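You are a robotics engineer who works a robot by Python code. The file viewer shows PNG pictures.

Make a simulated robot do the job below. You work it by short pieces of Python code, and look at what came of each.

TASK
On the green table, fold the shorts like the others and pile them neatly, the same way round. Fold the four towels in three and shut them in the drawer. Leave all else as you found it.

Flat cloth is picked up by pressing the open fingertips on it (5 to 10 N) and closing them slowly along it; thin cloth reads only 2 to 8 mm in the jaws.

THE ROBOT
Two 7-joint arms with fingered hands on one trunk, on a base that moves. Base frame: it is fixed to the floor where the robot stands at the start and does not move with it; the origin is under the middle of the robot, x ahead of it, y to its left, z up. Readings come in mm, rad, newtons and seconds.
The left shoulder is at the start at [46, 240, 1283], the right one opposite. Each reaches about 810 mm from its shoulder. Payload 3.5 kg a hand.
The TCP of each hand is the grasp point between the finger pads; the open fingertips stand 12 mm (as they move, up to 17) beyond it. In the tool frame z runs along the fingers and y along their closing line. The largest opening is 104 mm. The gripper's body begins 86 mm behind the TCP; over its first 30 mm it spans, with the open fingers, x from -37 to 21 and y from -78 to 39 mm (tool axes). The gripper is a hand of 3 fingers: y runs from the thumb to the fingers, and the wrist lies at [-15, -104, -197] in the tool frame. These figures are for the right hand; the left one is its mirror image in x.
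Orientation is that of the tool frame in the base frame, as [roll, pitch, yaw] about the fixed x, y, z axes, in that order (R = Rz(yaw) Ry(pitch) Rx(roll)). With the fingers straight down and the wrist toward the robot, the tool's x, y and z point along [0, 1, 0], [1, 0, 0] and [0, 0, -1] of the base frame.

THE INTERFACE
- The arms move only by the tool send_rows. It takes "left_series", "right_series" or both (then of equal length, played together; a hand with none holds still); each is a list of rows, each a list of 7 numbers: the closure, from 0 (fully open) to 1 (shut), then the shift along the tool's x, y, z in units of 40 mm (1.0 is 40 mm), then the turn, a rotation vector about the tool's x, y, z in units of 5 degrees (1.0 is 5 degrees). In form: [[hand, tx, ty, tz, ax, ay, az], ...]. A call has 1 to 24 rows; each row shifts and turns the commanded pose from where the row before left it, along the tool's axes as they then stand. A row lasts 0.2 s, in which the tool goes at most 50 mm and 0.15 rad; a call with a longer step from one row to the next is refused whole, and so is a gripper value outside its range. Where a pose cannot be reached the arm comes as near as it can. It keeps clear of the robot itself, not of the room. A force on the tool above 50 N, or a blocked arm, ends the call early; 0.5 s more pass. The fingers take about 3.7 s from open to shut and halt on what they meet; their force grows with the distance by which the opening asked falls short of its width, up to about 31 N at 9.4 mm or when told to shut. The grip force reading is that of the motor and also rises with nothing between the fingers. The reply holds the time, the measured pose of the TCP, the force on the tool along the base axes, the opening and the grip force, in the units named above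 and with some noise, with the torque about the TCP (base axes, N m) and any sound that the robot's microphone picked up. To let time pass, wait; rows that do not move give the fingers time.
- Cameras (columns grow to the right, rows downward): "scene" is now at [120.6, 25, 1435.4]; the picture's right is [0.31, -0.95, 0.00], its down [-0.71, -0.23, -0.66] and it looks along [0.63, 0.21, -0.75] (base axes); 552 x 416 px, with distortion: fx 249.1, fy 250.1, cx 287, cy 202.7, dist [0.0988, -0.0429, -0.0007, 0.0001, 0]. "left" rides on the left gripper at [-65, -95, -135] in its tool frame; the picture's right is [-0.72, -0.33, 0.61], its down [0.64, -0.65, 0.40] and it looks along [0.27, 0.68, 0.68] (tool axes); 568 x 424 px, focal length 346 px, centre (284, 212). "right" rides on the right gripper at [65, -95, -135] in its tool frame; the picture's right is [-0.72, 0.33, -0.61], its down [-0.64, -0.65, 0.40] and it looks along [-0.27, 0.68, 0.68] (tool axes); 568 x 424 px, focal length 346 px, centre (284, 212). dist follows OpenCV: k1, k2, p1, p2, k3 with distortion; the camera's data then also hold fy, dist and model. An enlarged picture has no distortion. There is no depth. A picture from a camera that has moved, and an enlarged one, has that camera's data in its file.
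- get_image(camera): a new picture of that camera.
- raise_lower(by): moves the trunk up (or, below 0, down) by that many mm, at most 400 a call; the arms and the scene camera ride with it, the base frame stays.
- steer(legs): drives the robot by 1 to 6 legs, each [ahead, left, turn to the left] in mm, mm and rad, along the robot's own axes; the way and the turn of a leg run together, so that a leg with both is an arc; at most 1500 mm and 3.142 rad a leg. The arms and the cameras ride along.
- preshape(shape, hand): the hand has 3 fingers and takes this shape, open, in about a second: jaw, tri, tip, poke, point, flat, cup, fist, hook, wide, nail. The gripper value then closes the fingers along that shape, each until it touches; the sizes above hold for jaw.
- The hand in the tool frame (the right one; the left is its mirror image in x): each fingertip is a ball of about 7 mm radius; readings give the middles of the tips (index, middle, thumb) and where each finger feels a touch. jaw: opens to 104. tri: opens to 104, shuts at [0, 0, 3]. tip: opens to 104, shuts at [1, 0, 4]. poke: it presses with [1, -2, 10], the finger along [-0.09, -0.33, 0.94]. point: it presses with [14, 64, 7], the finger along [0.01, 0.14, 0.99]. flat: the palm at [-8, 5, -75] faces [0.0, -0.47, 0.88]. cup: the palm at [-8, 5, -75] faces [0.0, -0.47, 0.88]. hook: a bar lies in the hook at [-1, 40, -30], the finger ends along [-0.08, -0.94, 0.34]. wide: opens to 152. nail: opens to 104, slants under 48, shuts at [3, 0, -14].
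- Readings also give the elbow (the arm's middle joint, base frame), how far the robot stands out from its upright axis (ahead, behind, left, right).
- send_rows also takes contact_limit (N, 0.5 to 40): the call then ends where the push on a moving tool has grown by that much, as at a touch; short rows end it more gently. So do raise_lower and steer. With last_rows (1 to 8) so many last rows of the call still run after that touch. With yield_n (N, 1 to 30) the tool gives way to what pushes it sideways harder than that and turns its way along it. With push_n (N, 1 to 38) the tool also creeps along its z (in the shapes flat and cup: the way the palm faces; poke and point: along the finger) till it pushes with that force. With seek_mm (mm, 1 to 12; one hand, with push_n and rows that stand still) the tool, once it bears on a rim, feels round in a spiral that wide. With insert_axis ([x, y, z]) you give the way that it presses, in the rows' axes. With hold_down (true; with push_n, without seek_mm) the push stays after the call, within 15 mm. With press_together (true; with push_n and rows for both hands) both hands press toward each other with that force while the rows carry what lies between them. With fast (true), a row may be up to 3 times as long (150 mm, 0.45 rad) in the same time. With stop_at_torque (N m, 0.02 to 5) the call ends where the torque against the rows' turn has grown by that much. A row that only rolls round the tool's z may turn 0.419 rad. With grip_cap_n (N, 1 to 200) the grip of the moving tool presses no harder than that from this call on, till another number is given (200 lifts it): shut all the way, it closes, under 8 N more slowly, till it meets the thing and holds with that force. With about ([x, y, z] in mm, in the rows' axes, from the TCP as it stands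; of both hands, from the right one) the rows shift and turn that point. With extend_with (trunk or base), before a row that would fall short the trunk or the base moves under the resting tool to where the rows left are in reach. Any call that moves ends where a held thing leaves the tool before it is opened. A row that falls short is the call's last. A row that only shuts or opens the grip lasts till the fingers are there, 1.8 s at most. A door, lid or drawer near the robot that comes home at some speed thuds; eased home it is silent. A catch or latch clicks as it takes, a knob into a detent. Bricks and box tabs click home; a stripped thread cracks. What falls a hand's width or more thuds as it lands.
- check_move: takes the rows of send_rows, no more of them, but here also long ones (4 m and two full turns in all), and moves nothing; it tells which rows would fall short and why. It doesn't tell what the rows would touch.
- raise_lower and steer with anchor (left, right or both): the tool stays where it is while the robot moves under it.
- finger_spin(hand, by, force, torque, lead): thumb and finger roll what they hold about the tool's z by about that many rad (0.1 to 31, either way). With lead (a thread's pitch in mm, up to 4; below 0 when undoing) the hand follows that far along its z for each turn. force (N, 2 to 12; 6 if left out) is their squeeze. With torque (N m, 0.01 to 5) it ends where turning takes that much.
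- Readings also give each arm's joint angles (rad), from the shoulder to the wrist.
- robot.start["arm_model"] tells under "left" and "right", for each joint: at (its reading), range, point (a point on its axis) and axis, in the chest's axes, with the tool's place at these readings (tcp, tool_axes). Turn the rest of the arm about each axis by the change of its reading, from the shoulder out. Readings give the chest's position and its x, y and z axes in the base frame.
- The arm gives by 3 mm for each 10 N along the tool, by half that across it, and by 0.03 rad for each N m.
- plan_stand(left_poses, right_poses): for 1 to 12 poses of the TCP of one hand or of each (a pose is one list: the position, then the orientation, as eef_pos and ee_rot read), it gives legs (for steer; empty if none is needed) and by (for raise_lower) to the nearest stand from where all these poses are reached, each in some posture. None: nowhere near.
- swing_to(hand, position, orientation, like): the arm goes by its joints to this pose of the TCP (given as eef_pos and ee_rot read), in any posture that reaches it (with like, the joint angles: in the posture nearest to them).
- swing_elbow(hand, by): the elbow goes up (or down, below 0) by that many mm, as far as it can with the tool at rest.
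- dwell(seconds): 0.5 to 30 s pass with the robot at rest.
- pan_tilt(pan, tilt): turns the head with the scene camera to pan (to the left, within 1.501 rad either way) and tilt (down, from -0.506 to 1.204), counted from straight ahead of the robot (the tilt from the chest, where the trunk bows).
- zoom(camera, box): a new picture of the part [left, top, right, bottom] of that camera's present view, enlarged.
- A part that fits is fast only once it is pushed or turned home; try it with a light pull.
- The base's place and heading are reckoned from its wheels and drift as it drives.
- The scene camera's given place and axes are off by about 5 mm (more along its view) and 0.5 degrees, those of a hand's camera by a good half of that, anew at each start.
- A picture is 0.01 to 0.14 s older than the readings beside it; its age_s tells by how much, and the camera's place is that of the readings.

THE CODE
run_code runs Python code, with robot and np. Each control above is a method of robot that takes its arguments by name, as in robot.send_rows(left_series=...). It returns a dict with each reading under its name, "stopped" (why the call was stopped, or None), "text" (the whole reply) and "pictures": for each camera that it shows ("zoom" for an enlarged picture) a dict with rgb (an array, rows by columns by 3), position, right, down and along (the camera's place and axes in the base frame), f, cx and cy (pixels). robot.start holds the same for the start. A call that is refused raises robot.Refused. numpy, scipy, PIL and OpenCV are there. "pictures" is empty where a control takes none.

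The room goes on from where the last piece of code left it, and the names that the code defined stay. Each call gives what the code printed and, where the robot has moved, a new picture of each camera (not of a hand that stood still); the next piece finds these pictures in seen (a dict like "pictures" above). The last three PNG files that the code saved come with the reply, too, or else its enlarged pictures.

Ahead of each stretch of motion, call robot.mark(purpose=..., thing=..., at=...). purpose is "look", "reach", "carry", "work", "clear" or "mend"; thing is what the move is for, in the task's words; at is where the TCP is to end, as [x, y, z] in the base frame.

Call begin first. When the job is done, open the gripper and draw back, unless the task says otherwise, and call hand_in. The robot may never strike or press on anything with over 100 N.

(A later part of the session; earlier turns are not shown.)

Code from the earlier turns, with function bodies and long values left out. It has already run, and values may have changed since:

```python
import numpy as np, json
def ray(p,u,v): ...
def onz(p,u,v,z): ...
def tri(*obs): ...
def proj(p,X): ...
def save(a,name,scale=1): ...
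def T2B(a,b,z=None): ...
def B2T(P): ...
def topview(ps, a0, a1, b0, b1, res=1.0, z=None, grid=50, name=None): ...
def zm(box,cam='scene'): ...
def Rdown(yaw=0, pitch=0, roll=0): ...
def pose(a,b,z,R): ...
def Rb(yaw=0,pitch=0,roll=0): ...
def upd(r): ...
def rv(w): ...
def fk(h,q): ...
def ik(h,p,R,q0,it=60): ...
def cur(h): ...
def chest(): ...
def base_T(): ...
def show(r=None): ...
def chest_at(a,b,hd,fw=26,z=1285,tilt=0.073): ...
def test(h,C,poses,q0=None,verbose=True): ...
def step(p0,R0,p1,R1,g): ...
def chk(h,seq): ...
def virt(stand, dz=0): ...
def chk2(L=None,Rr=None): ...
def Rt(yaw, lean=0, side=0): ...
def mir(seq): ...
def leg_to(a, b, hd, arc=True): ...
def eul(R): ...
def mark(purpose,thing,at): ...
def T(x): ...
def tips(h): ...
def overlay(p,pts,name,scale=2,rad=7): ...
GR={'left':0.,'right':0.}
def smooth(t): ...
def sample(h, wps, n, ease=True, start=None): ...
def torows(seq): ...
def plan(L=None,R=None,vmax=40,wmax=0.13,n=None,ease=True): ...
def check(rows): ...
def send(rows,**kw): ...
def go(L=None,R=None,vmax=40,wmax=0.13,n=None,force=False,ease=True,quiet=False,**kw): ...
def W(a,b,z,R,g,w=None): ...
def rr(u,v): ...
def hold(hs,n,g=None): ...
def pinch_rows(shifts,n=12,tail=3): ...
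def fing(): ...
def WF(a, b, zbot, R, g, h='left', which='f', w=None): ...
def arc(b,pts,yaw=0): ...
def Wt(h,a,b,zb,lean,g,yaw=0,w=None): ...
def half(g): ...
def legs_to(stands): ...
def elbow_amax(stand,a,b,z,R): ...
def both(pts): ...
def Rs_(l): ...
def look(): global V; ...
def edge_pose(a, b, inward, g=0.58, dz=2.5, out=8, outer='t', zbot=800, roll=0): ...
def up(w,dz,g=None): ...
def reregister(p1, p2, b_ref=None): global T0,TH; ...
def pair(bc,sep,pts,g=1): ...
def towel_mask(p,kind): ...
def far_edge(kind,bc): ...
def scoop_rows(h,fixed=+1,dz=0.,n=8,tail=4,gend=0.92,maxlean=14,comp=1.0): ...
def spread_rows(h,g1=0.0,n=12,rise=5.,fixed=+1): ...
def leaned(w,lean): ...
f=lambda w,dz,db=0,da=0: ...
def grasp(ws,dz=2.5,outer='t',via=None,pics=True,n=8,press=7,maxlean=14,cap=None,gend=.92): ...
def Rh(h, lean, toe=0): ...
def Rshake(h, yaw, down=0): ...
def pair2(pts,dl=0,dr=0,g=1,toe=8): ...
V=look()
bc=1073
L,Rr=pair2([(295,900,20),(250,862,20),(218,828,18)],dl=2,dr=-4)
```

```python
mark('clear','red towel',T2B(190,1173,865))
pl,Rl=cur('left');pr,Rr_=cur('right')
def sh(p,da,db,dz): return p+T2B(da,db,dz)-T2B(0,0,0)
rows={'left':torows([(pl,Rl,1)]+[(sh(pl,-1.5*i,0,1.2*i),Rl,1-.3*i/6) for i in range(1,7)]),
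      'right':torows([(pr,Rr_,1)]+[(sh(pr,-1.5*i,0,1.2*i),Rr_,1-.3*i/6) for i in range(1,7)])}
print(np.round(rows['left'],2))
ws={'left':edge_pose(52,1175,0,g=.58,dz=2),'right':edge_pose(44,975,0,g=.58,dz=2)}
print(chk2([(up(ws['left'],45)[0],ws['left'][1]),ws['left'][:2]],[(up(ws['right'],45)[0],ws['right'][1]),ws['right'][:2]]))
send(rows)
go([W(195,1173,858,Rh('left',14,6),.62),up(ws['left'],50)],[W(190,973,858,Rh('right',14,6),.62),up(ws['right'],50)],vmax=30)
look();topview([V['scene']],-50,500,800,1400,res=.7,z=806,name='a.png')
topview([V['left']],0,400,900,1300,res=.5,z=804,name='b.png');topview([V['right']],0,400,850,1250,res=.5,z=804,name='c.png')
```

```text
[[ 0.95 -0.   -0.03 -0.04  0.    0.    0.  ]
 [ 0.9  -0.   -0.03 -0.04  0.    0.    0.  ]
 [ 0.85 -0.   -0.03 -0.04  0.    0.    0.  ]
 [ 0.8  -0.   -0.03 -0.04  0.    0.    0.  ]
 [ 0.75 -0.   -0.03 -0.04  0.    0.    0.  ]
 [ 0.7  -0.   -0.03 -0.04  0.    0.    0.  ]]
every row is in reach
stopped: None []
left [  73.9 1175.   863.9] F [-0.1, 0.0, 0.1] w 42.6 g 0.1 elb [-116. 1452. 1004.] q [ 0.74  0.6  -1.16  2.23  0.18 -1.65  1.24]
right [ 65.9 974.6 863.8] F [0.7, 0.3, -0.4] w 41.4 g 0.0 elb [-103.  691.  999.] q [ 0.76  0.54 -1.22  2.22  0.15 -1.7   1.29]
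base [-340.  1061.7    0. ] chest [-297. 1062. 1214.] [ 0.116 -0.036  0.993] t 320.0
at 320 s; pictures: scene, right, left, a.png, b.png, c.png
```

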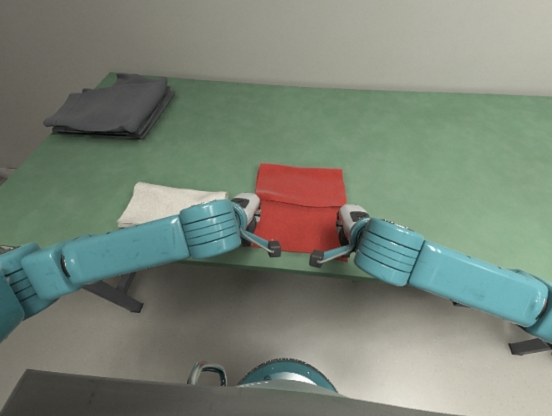

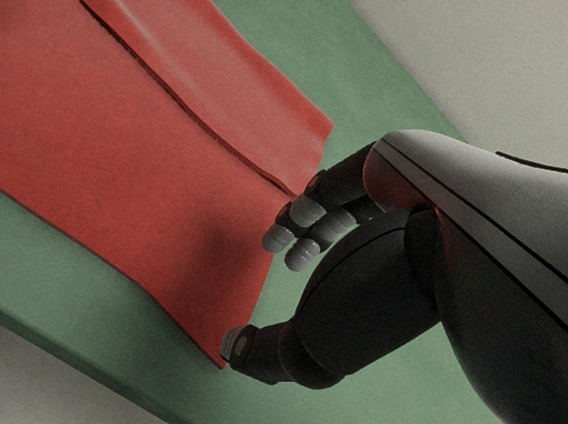

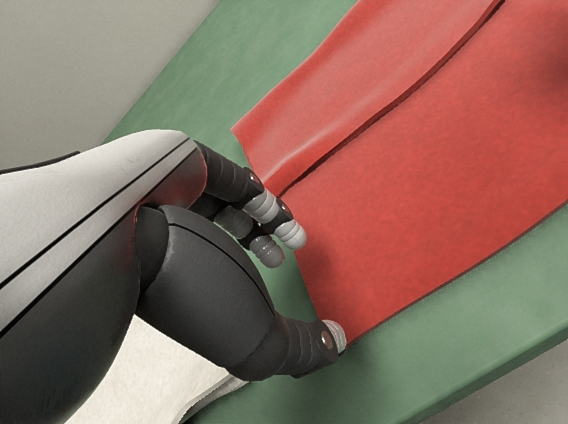

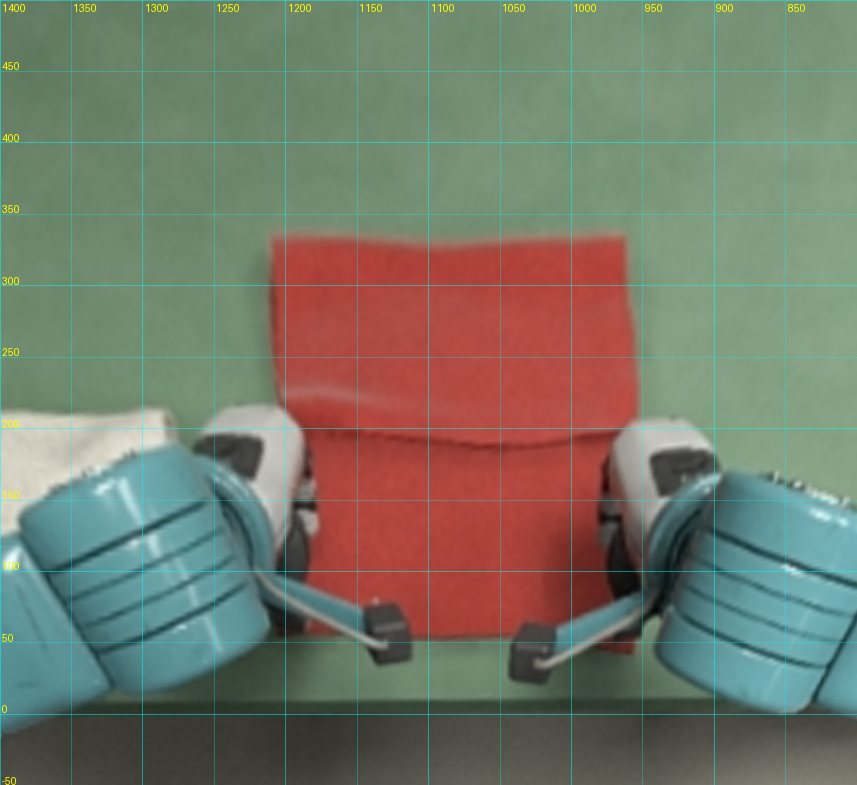

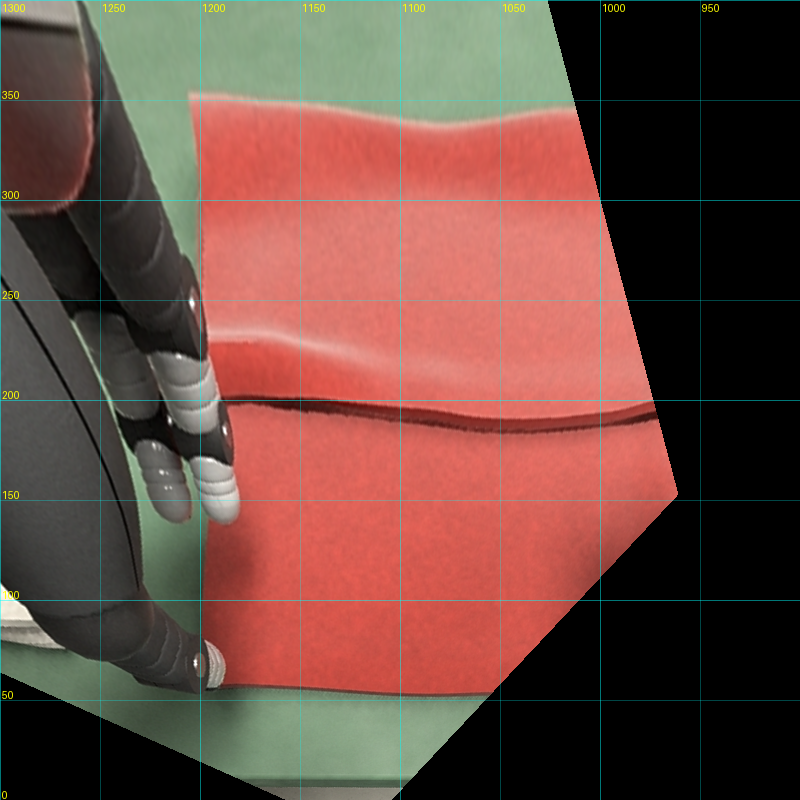

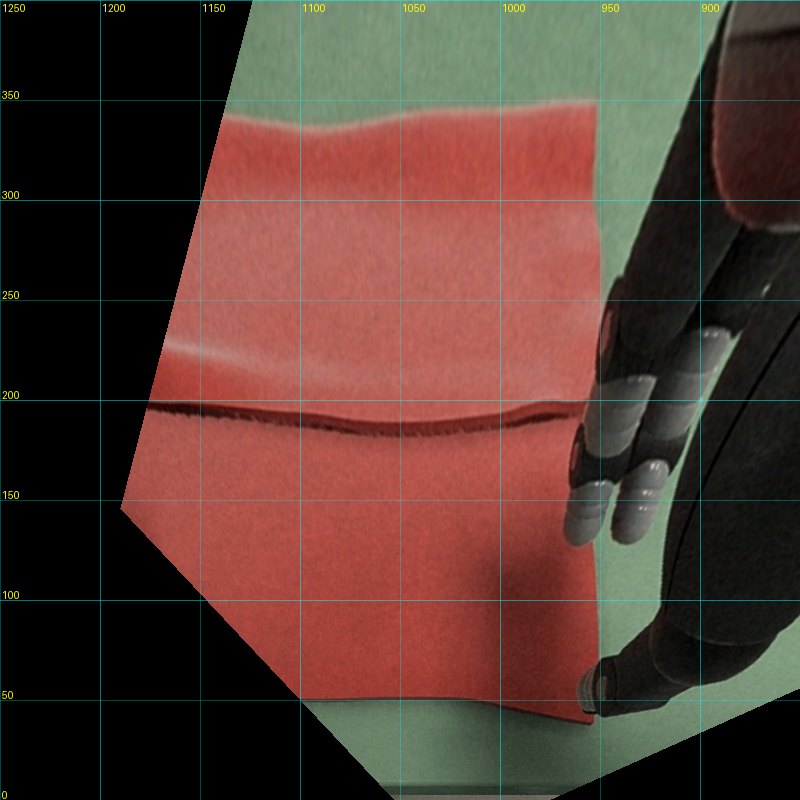

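```python
ws={'left':edge_pose(56,1172,0,g=.58,dz=2),'right':edge_pose(43,977,0,g=.58,dz=2)}
mark('reach','red towel',ws['left'][0])
grasp(ws,dz=2,cap=16)
look();save(V['scene']['rgb'],'a.png',1.5)
```

```text
['left_touch: [-, -, [-3.0, -32.6, 12.4]]', 'right_touch: [-, -, [3.2, -33.9, 12.1]]'] [array([  78.6, 1171.8,  813.3]), array([ 65.5, 976.6, 813.8])]
stopped: None []
left [  95.7 1171.   813.3] F [-1.5, -0.1, 8.5] w 8.4 g 16.3 elb [-130. 1446.  990.] q [ 0.68  0.58 -1.2   2.05  0.03 -1.44  1.26]
right [ 82.8 977.9 813. ] F [-0.6, 0.6, 7.4] w 8.4 g 16.3 elb [-118.  695.  986.] q [ 0.7   0.52 -1.27  2.06  0.   -1.52  1.31]
base [-340.  1061.7    0. ] chest [-298. 1062. 1214.] [ 0.114 -0.036  0.993] t 325.3
left_fingertips: [[-4.7, 9.1, 3.4], [10.8, 9.2, 2.8], [-1.1, -7.7, 2.1]]
right_fingertips: [[5.6, 8.7, 3.0], [-11.0, 7.3, 2.0], [0.2, -6.9, 1.4]]
at 325 s; pictures: scene, right, left, b.png, c.png, a.png
```

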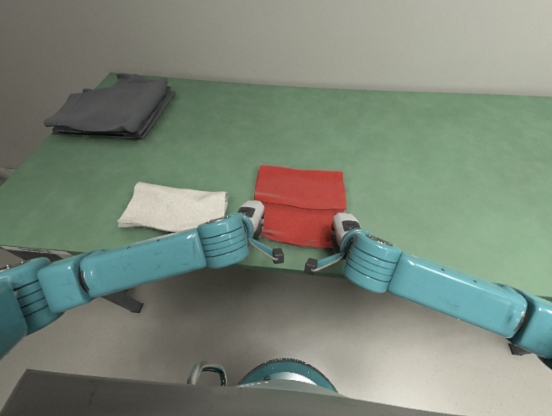

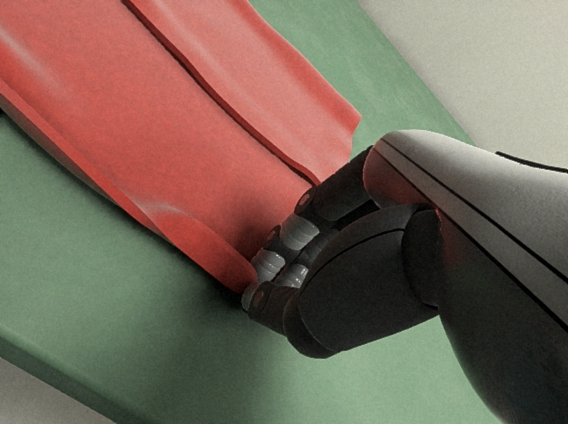

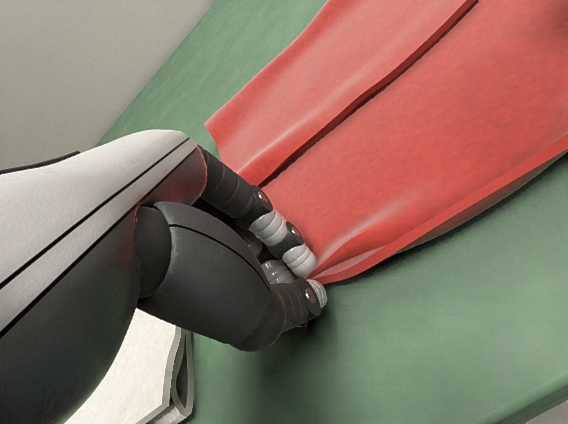

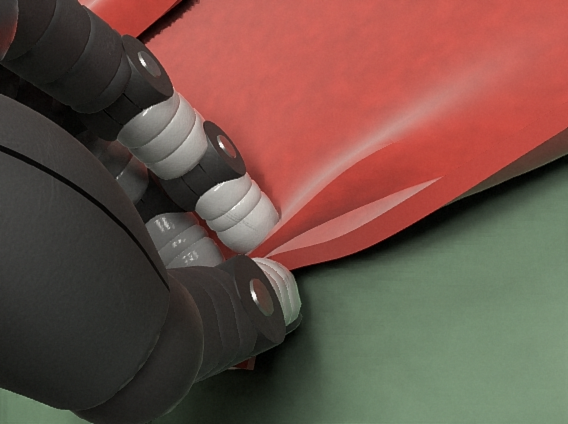

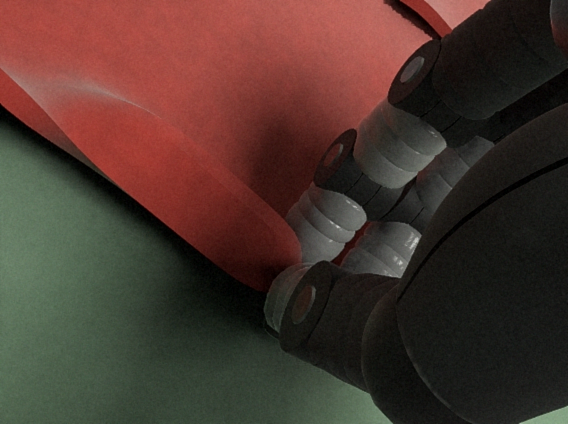

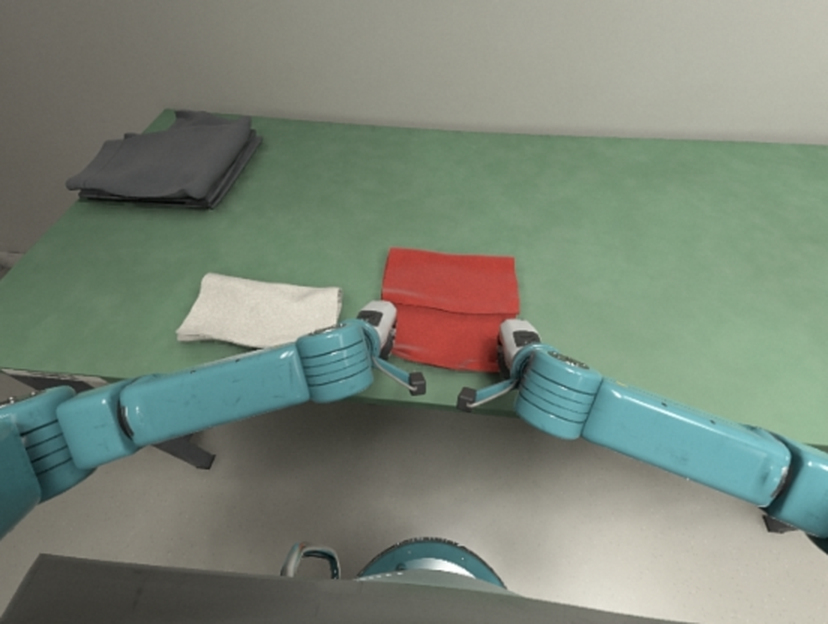

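```python
bl,br=1173,976
L=[W(a,bl,z,Rt(0,l),1) for a,z,l in [(108,848,0),(150,878,0),(200,882,-4),(238,858,-9),(258,834,-12)]]
Rr=[W(a,br,z,Rt(0,l),1) for a,z,l in [(96,850,0),(143,886,0),(203,892,-4),(248,862,-9),(270,834,-12)]]
print(check(plan(L,Rr,22)))
mark('work','red towel',L[-1][0])
go(L,Rr,vmax=22)
look();topview([V['scene']],-50,500,800,1400,res=.7,z=812,name='a.png')
save(V['left']['rgb'],'b.png',1.5);save(V['right']['rgb'],'c.png',1.5)
```

```text
every row is in reach
stopped: None []
left [ 258.  1174.1  829.8] F [-1.4, -0.6, 0.6] w 6.8 g 15.9 elb [ -28. 1355. 1048.] q [ 1.06  0.25 -1.01  1.16  0.58 -1.3   0.74]
right [270.  974.6 830.1] F [0.3, -0.2, 1.6] w 2.3 g 15.8 elb [ -17.  796. 1055.] q [ 1.1   0.17 -1.02  1.05  0.57 -1.27  0.74]
base [-340.  1061.7    0. ] chest [-297. 1062. 1214.] [ 0.115 -0.036  0.993] t 329.0
at 329 s; pictures: scene, right, left, a.png, b.png, c.png
```

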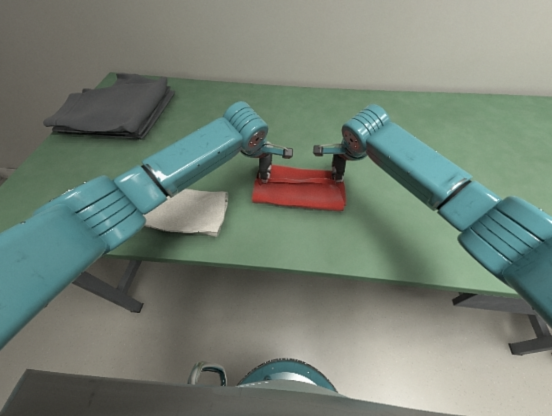

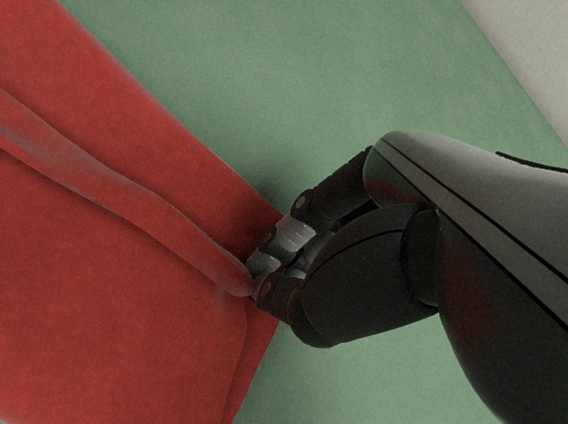

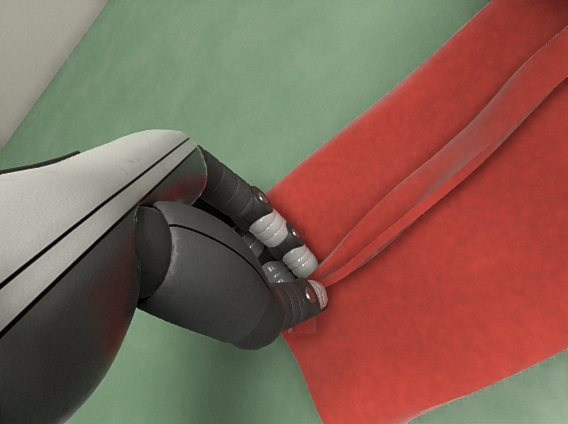

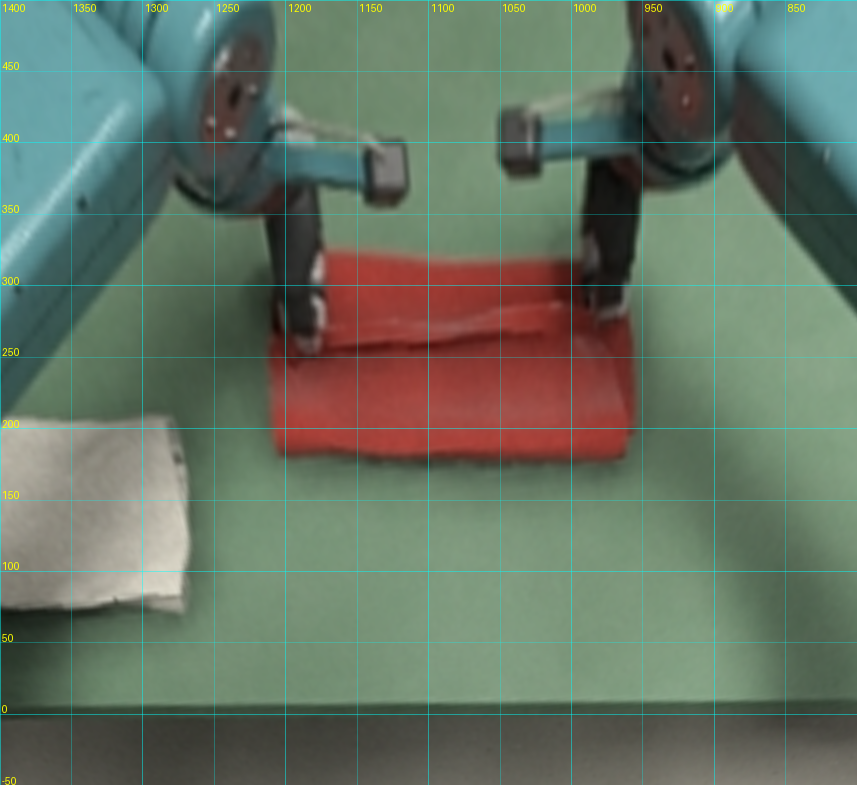

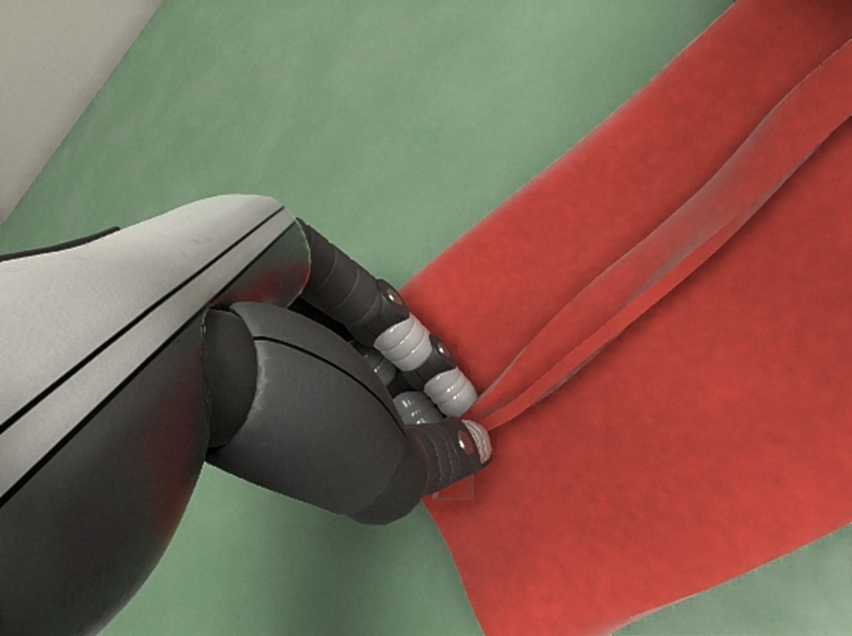

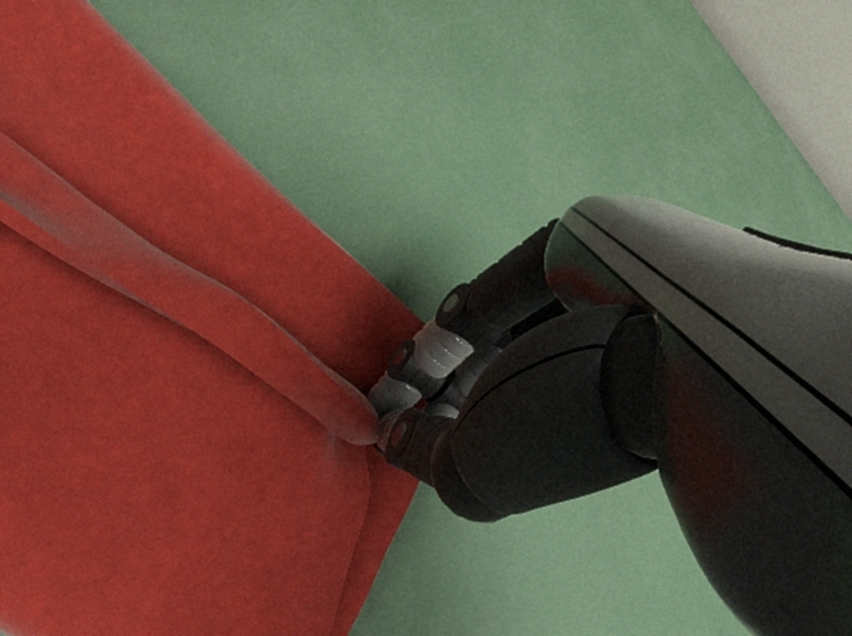

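```python
def release_fwd(h,g1=.62,n=7,lean_add=18,rise=3):
    # thumb stays where it is; fingers swing forward and up
    g0=GR[h];seq=[(np.zeros(3),np.eye(3),g0)];F=np.array([0,-half(min(g0,.96)),3.])
    p,R0=cur(h);upv=R0.T@np.array([0,0,1.])
    for i,g in enumerate(np.linspace(g0,g1,n+1)[1:]):
        t=(i+1)/n
        # rotation about tool x that raises the +y side
        s=1 if (R0@rv(np.array([.1,0,0]))@np.array([0,1.,0]))[2]>(R0@np.array([0,1.,0]))[2] else -1
        R=rv(np.array([s*np.radians(lean_add)*t,0,0]))
        seq.append((F+upv*rise*t-R@np.array([0,-half(min(g,.96)),3.]),R,g))
    return torows(seq)
mark('clear','red towel',cur('left')[0])
show(send({h:release_fwd(h) for h in('left','right')}))
print([B2T(x).round(1) for h in('left','right') for x in tips(h)])
look();topview([V['scene']],-50,500,800,1400,res=.7,z=812,name='a.png')
save(V['left']['rgb'],'b.png',1.5);save(V['right']['rgb'],'c.png',1.5)
```

```text
stopped: None []
left [ 274.8 1173.7  836.8] F [-0.3, 0.0, -0.1] w 37.6 g 0.1 elb [ -49. 1382. 1030.] q [ 0.97  0.34 -1.08  1.38  0.28 -1.15  0.96]
right [287.4 974.6 837.3] F [0.2, 0.1, -0.4] w 36.9 g 0.0 elb [ -37.  766. 1034.] q [ 1.    0.27 -1.09  1.29  0.27 -1.13  0.98]
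base [-340.  1061.7    0. ] chest [-297. 1062. 1214.] [ 0.115 -0.036  0.993] t 330.8
[array([ 302.2, 1166.8,  835.5]), array([ 300.9, 1184.7,  835. ]), array([ 248.1, 1174.3,  831.7]), array([314.1, 980.3, 835.7]), array([313.6, 963.4, 837. ]), array([261.5, 975.5, 831.4])]
at 331 s; pictures: scene, right, left, a.png, b.png, c.png
```

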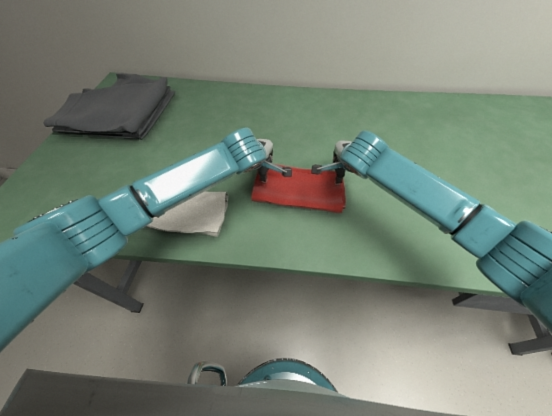

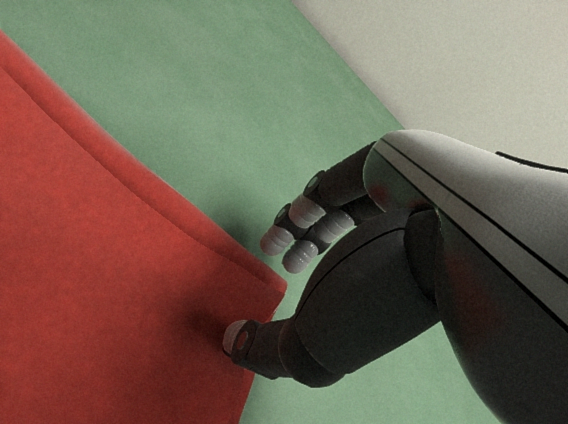

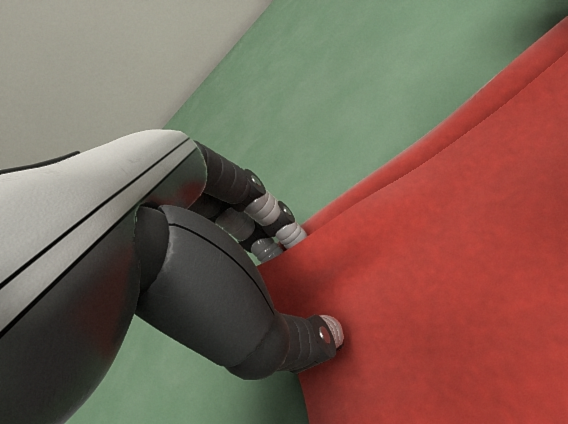

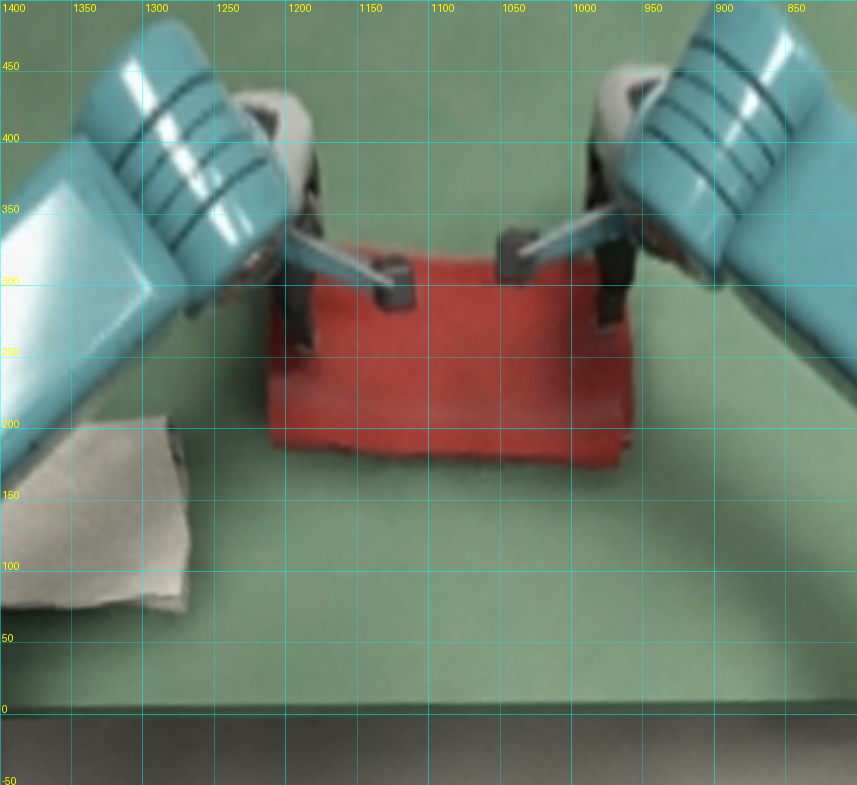

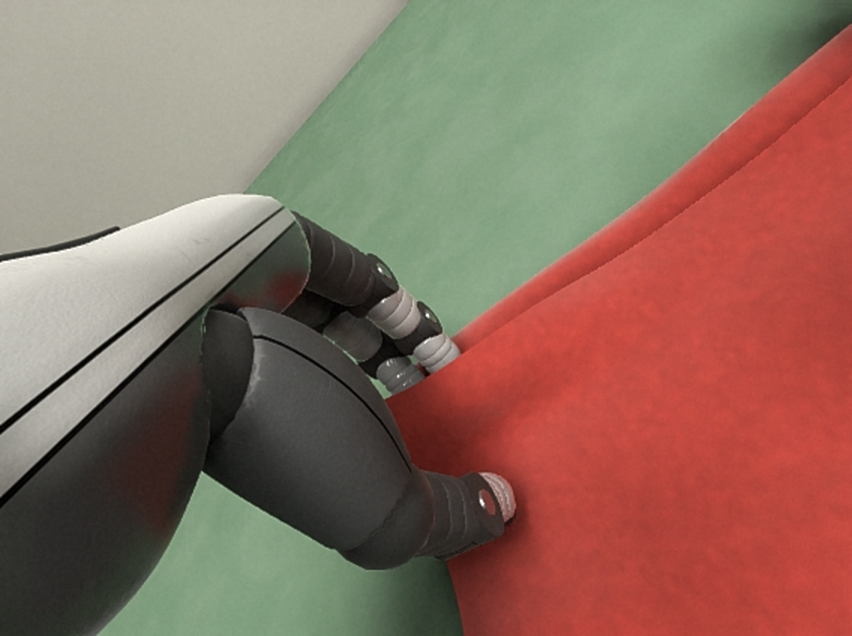

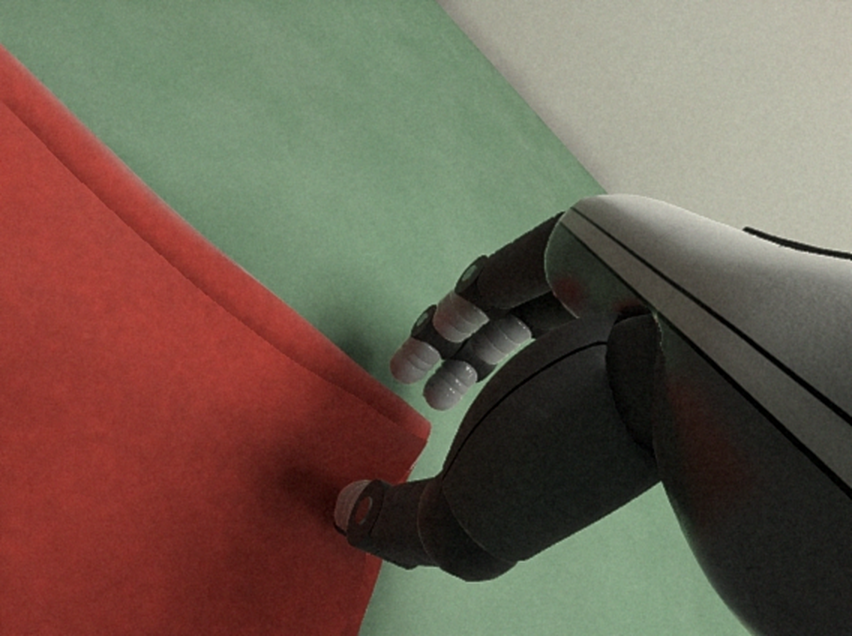

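```python
mark('clear','red towel',T2B(160,1240,950))
go([W(286,1174,848,Rt(0,8),.5),W(270,1190,900,Rt(0,10),.5),W(170,1240,960,Rt(0,15),.55)],
   [W(292,975,850,Rt(0,8),.5),W(275,960,900,Rt(0,10),.5),W(170,900,960,Rt(0,15),.55)],vmax=38)
look();topview([V['scene']],-50,500,800,1600,res=.8,z=812,name='a.png')
save(zm([220,140,380,240])['rgb'],'b.png',1.5)
```

```text
stopped: None []
left [ 169.2 1240.7  960.3] F [-0.3, -0.2, -0.1] w 46.4 g 0.0 elb [-109. 1496. 1051.] q [ 0.86  0.77 -0.95  2.22  0.27 -1.47  1.09]
right [169.5 899.8 960.7] F [0.5, 0.7, -0.4] w 47.1 g 0.2 elb [ -96.  640. 1050.] q [ 0.89  0.73 -0.98  2.21  0.25 -1.52  1.11]
base [-340.  1061.7    0. ] chest [-297. 1062. 1214.] [ 0.115 -0.036  0.993] t 332.6
at 333 s; pictures: scene, right, left, a.png, b.png
```

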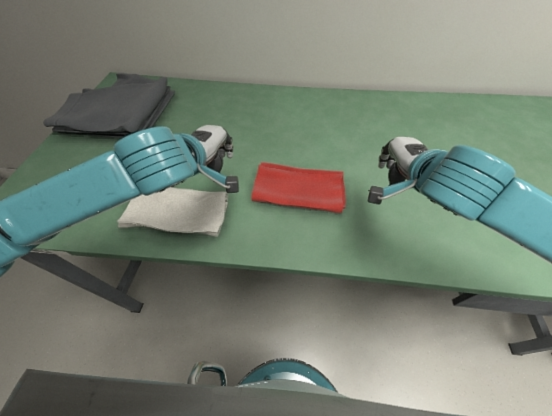

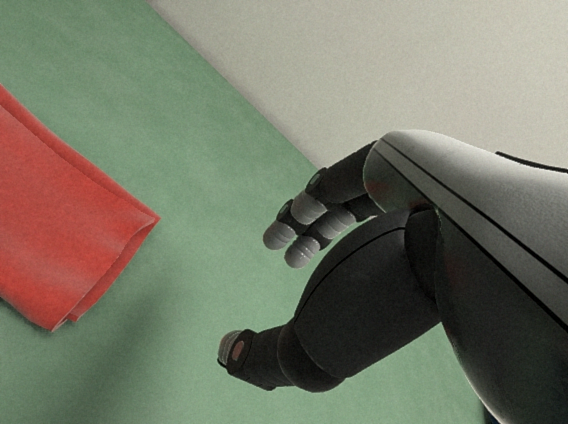

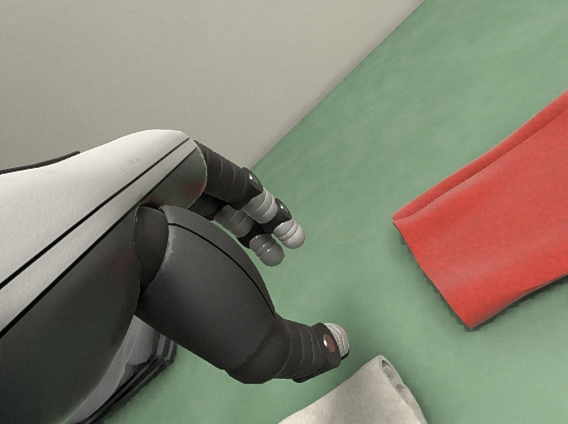

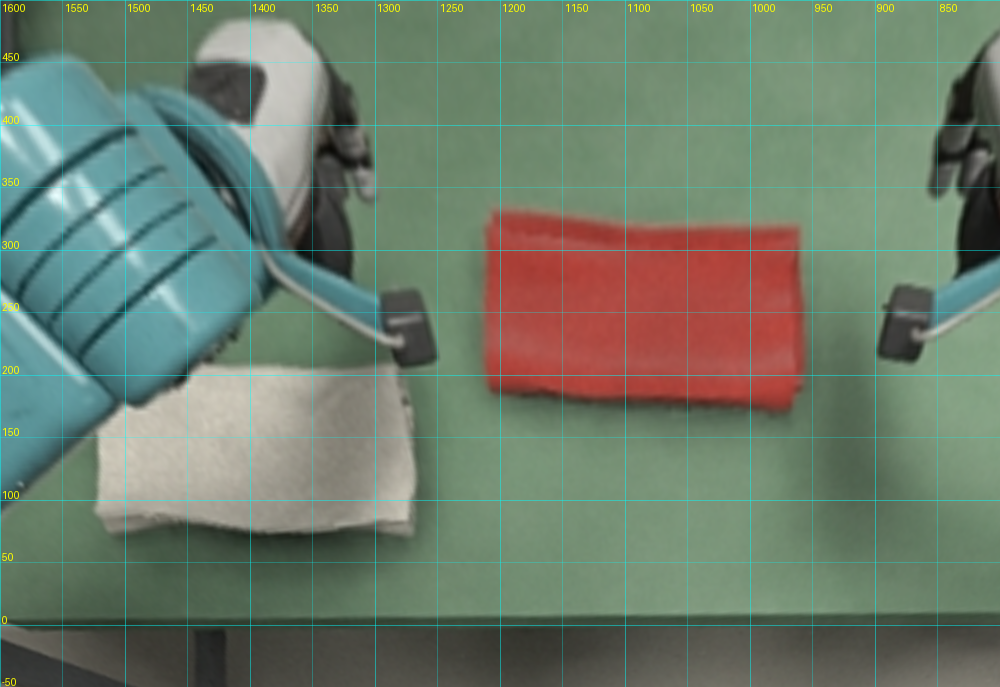

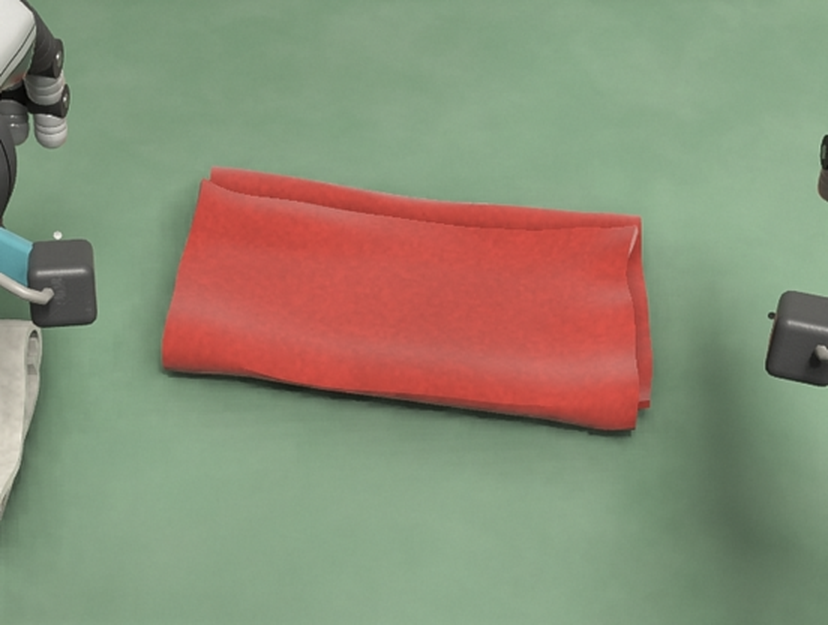

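```python
mark('reach','yellow towel',T2B(200,300,960))
show(robot.steer(legs=[leg_to(-320,460,0)]))
look();topview([V['scene']],-50,700,-50,800,res=.8,z=812,name='a.png')
save(V['scene']['rgb'],'b.png',2)
```

```text
stopped: None []
left [195.1 634.  959.9] F [-0.1, 0.7, 0.4] w 46.7 g 0.1 elb [ -85.  887. 1051.] q [ 0.87  0.76 -0.95  2.21  0.27 -1.47  1.09]
right [197.9 293.9 960.3] F [0.3, 0.0, -0.5] w 47.1 g 0.1 elb [ -65.   32. 1050.] q [ 0.89  0.73 -0.98  2.21  0.25 -1.52  1.11]
base [-313.8  450.4    0.8] chest [-270.  452. 1214.] [ 0.116 -0.036  0.993] t 336.3
at 336 s; pictures: scene, right, left, a.png, b.png
```

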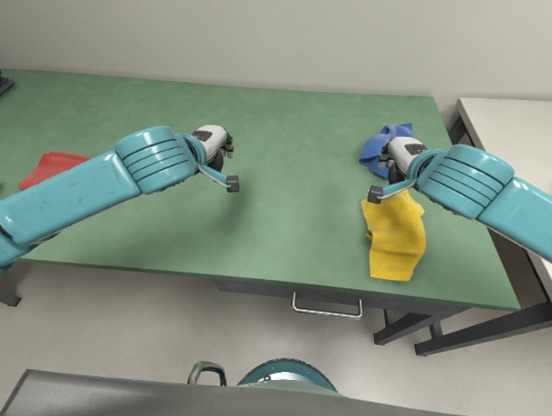

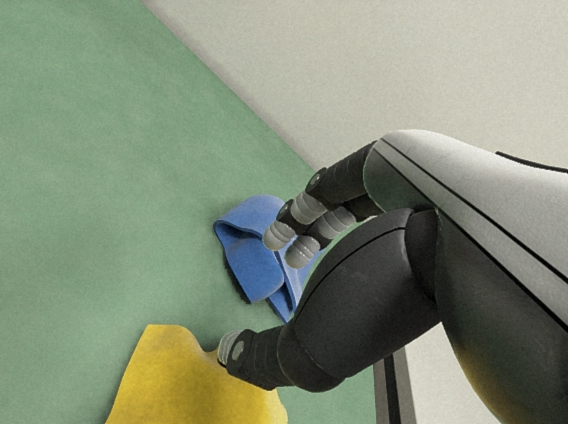

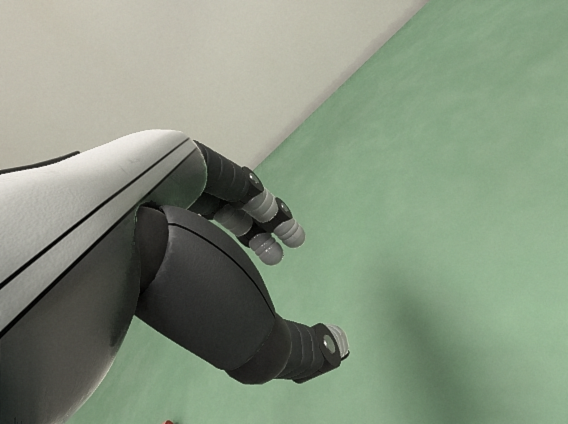

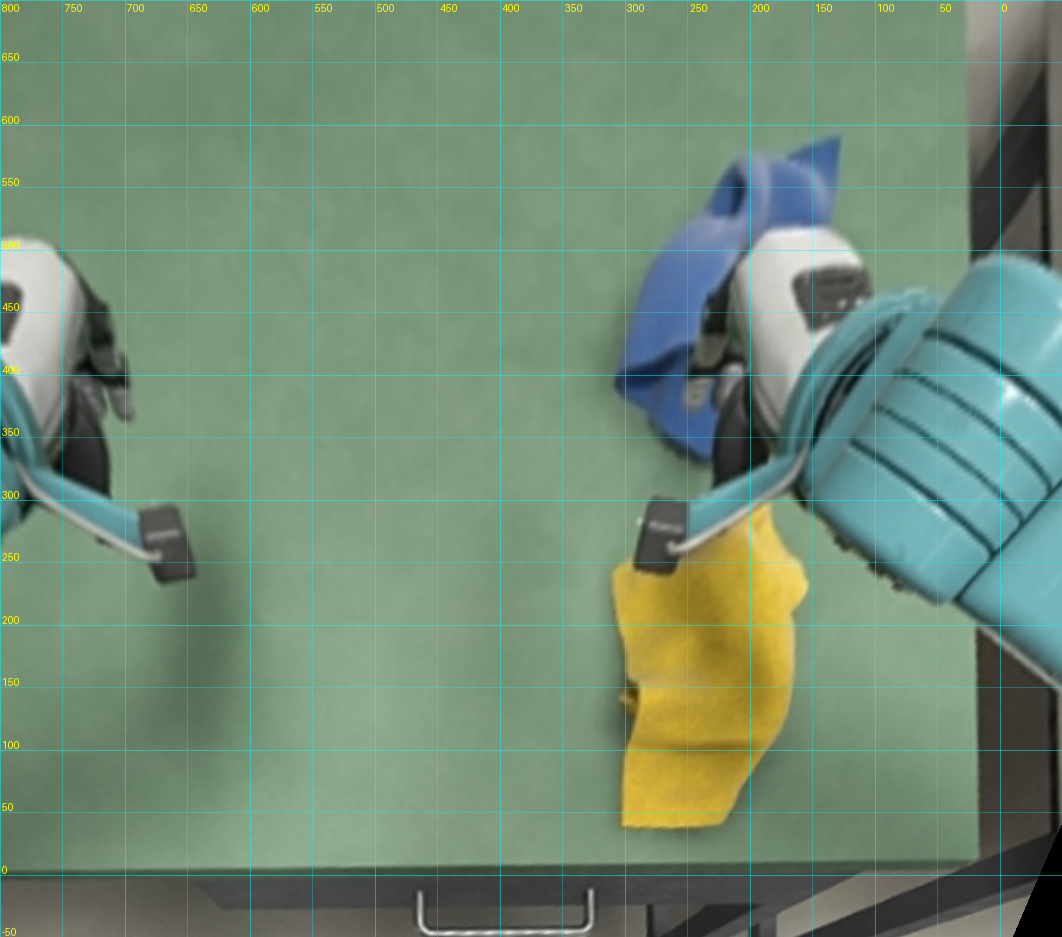

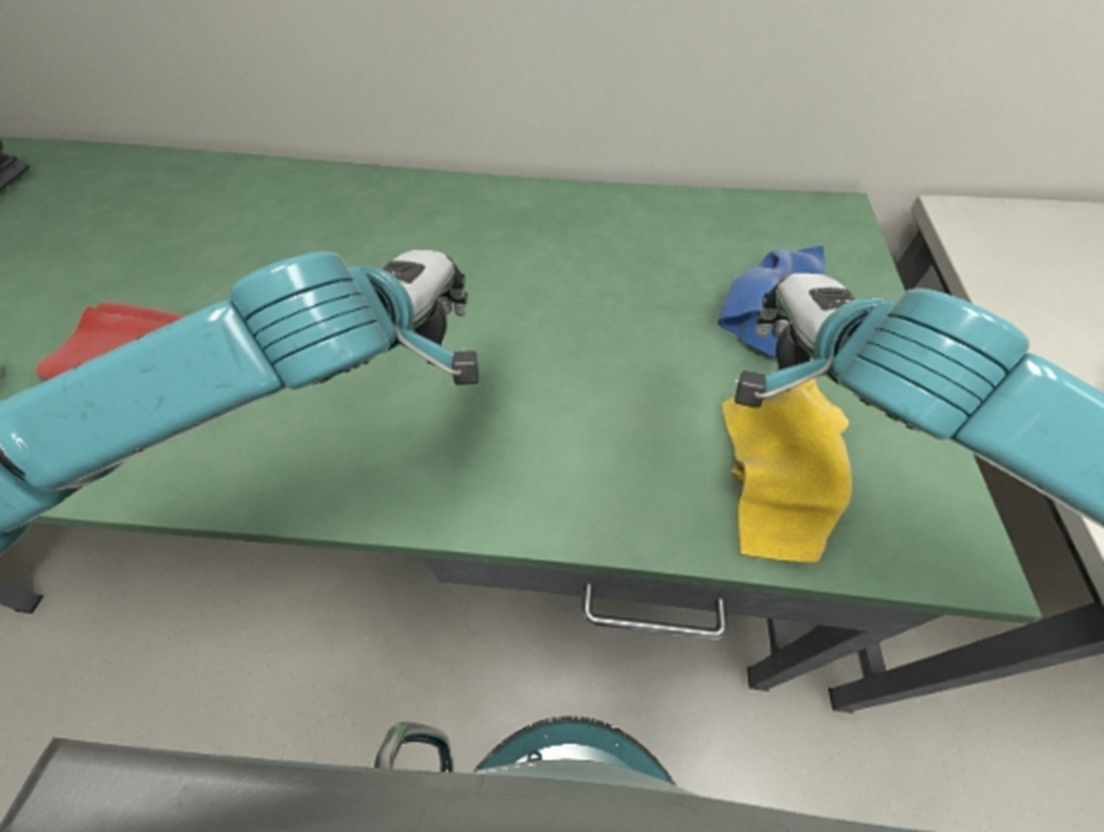

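```python
Z1=zm([335,180,455,290]);save(Z1['rgb'],'a.png',2)
Z2=zm([350,220,430,290]);save(Z2['rgb'],'b.png',2)
Z3=zm([180,170,340,330],'right');save(Z3['rgb'],'c.png',2)
Vb0={k:v for k,v in V.items()}
```

```text
at 336 s; pictures: a.png, b.png, c.png
```

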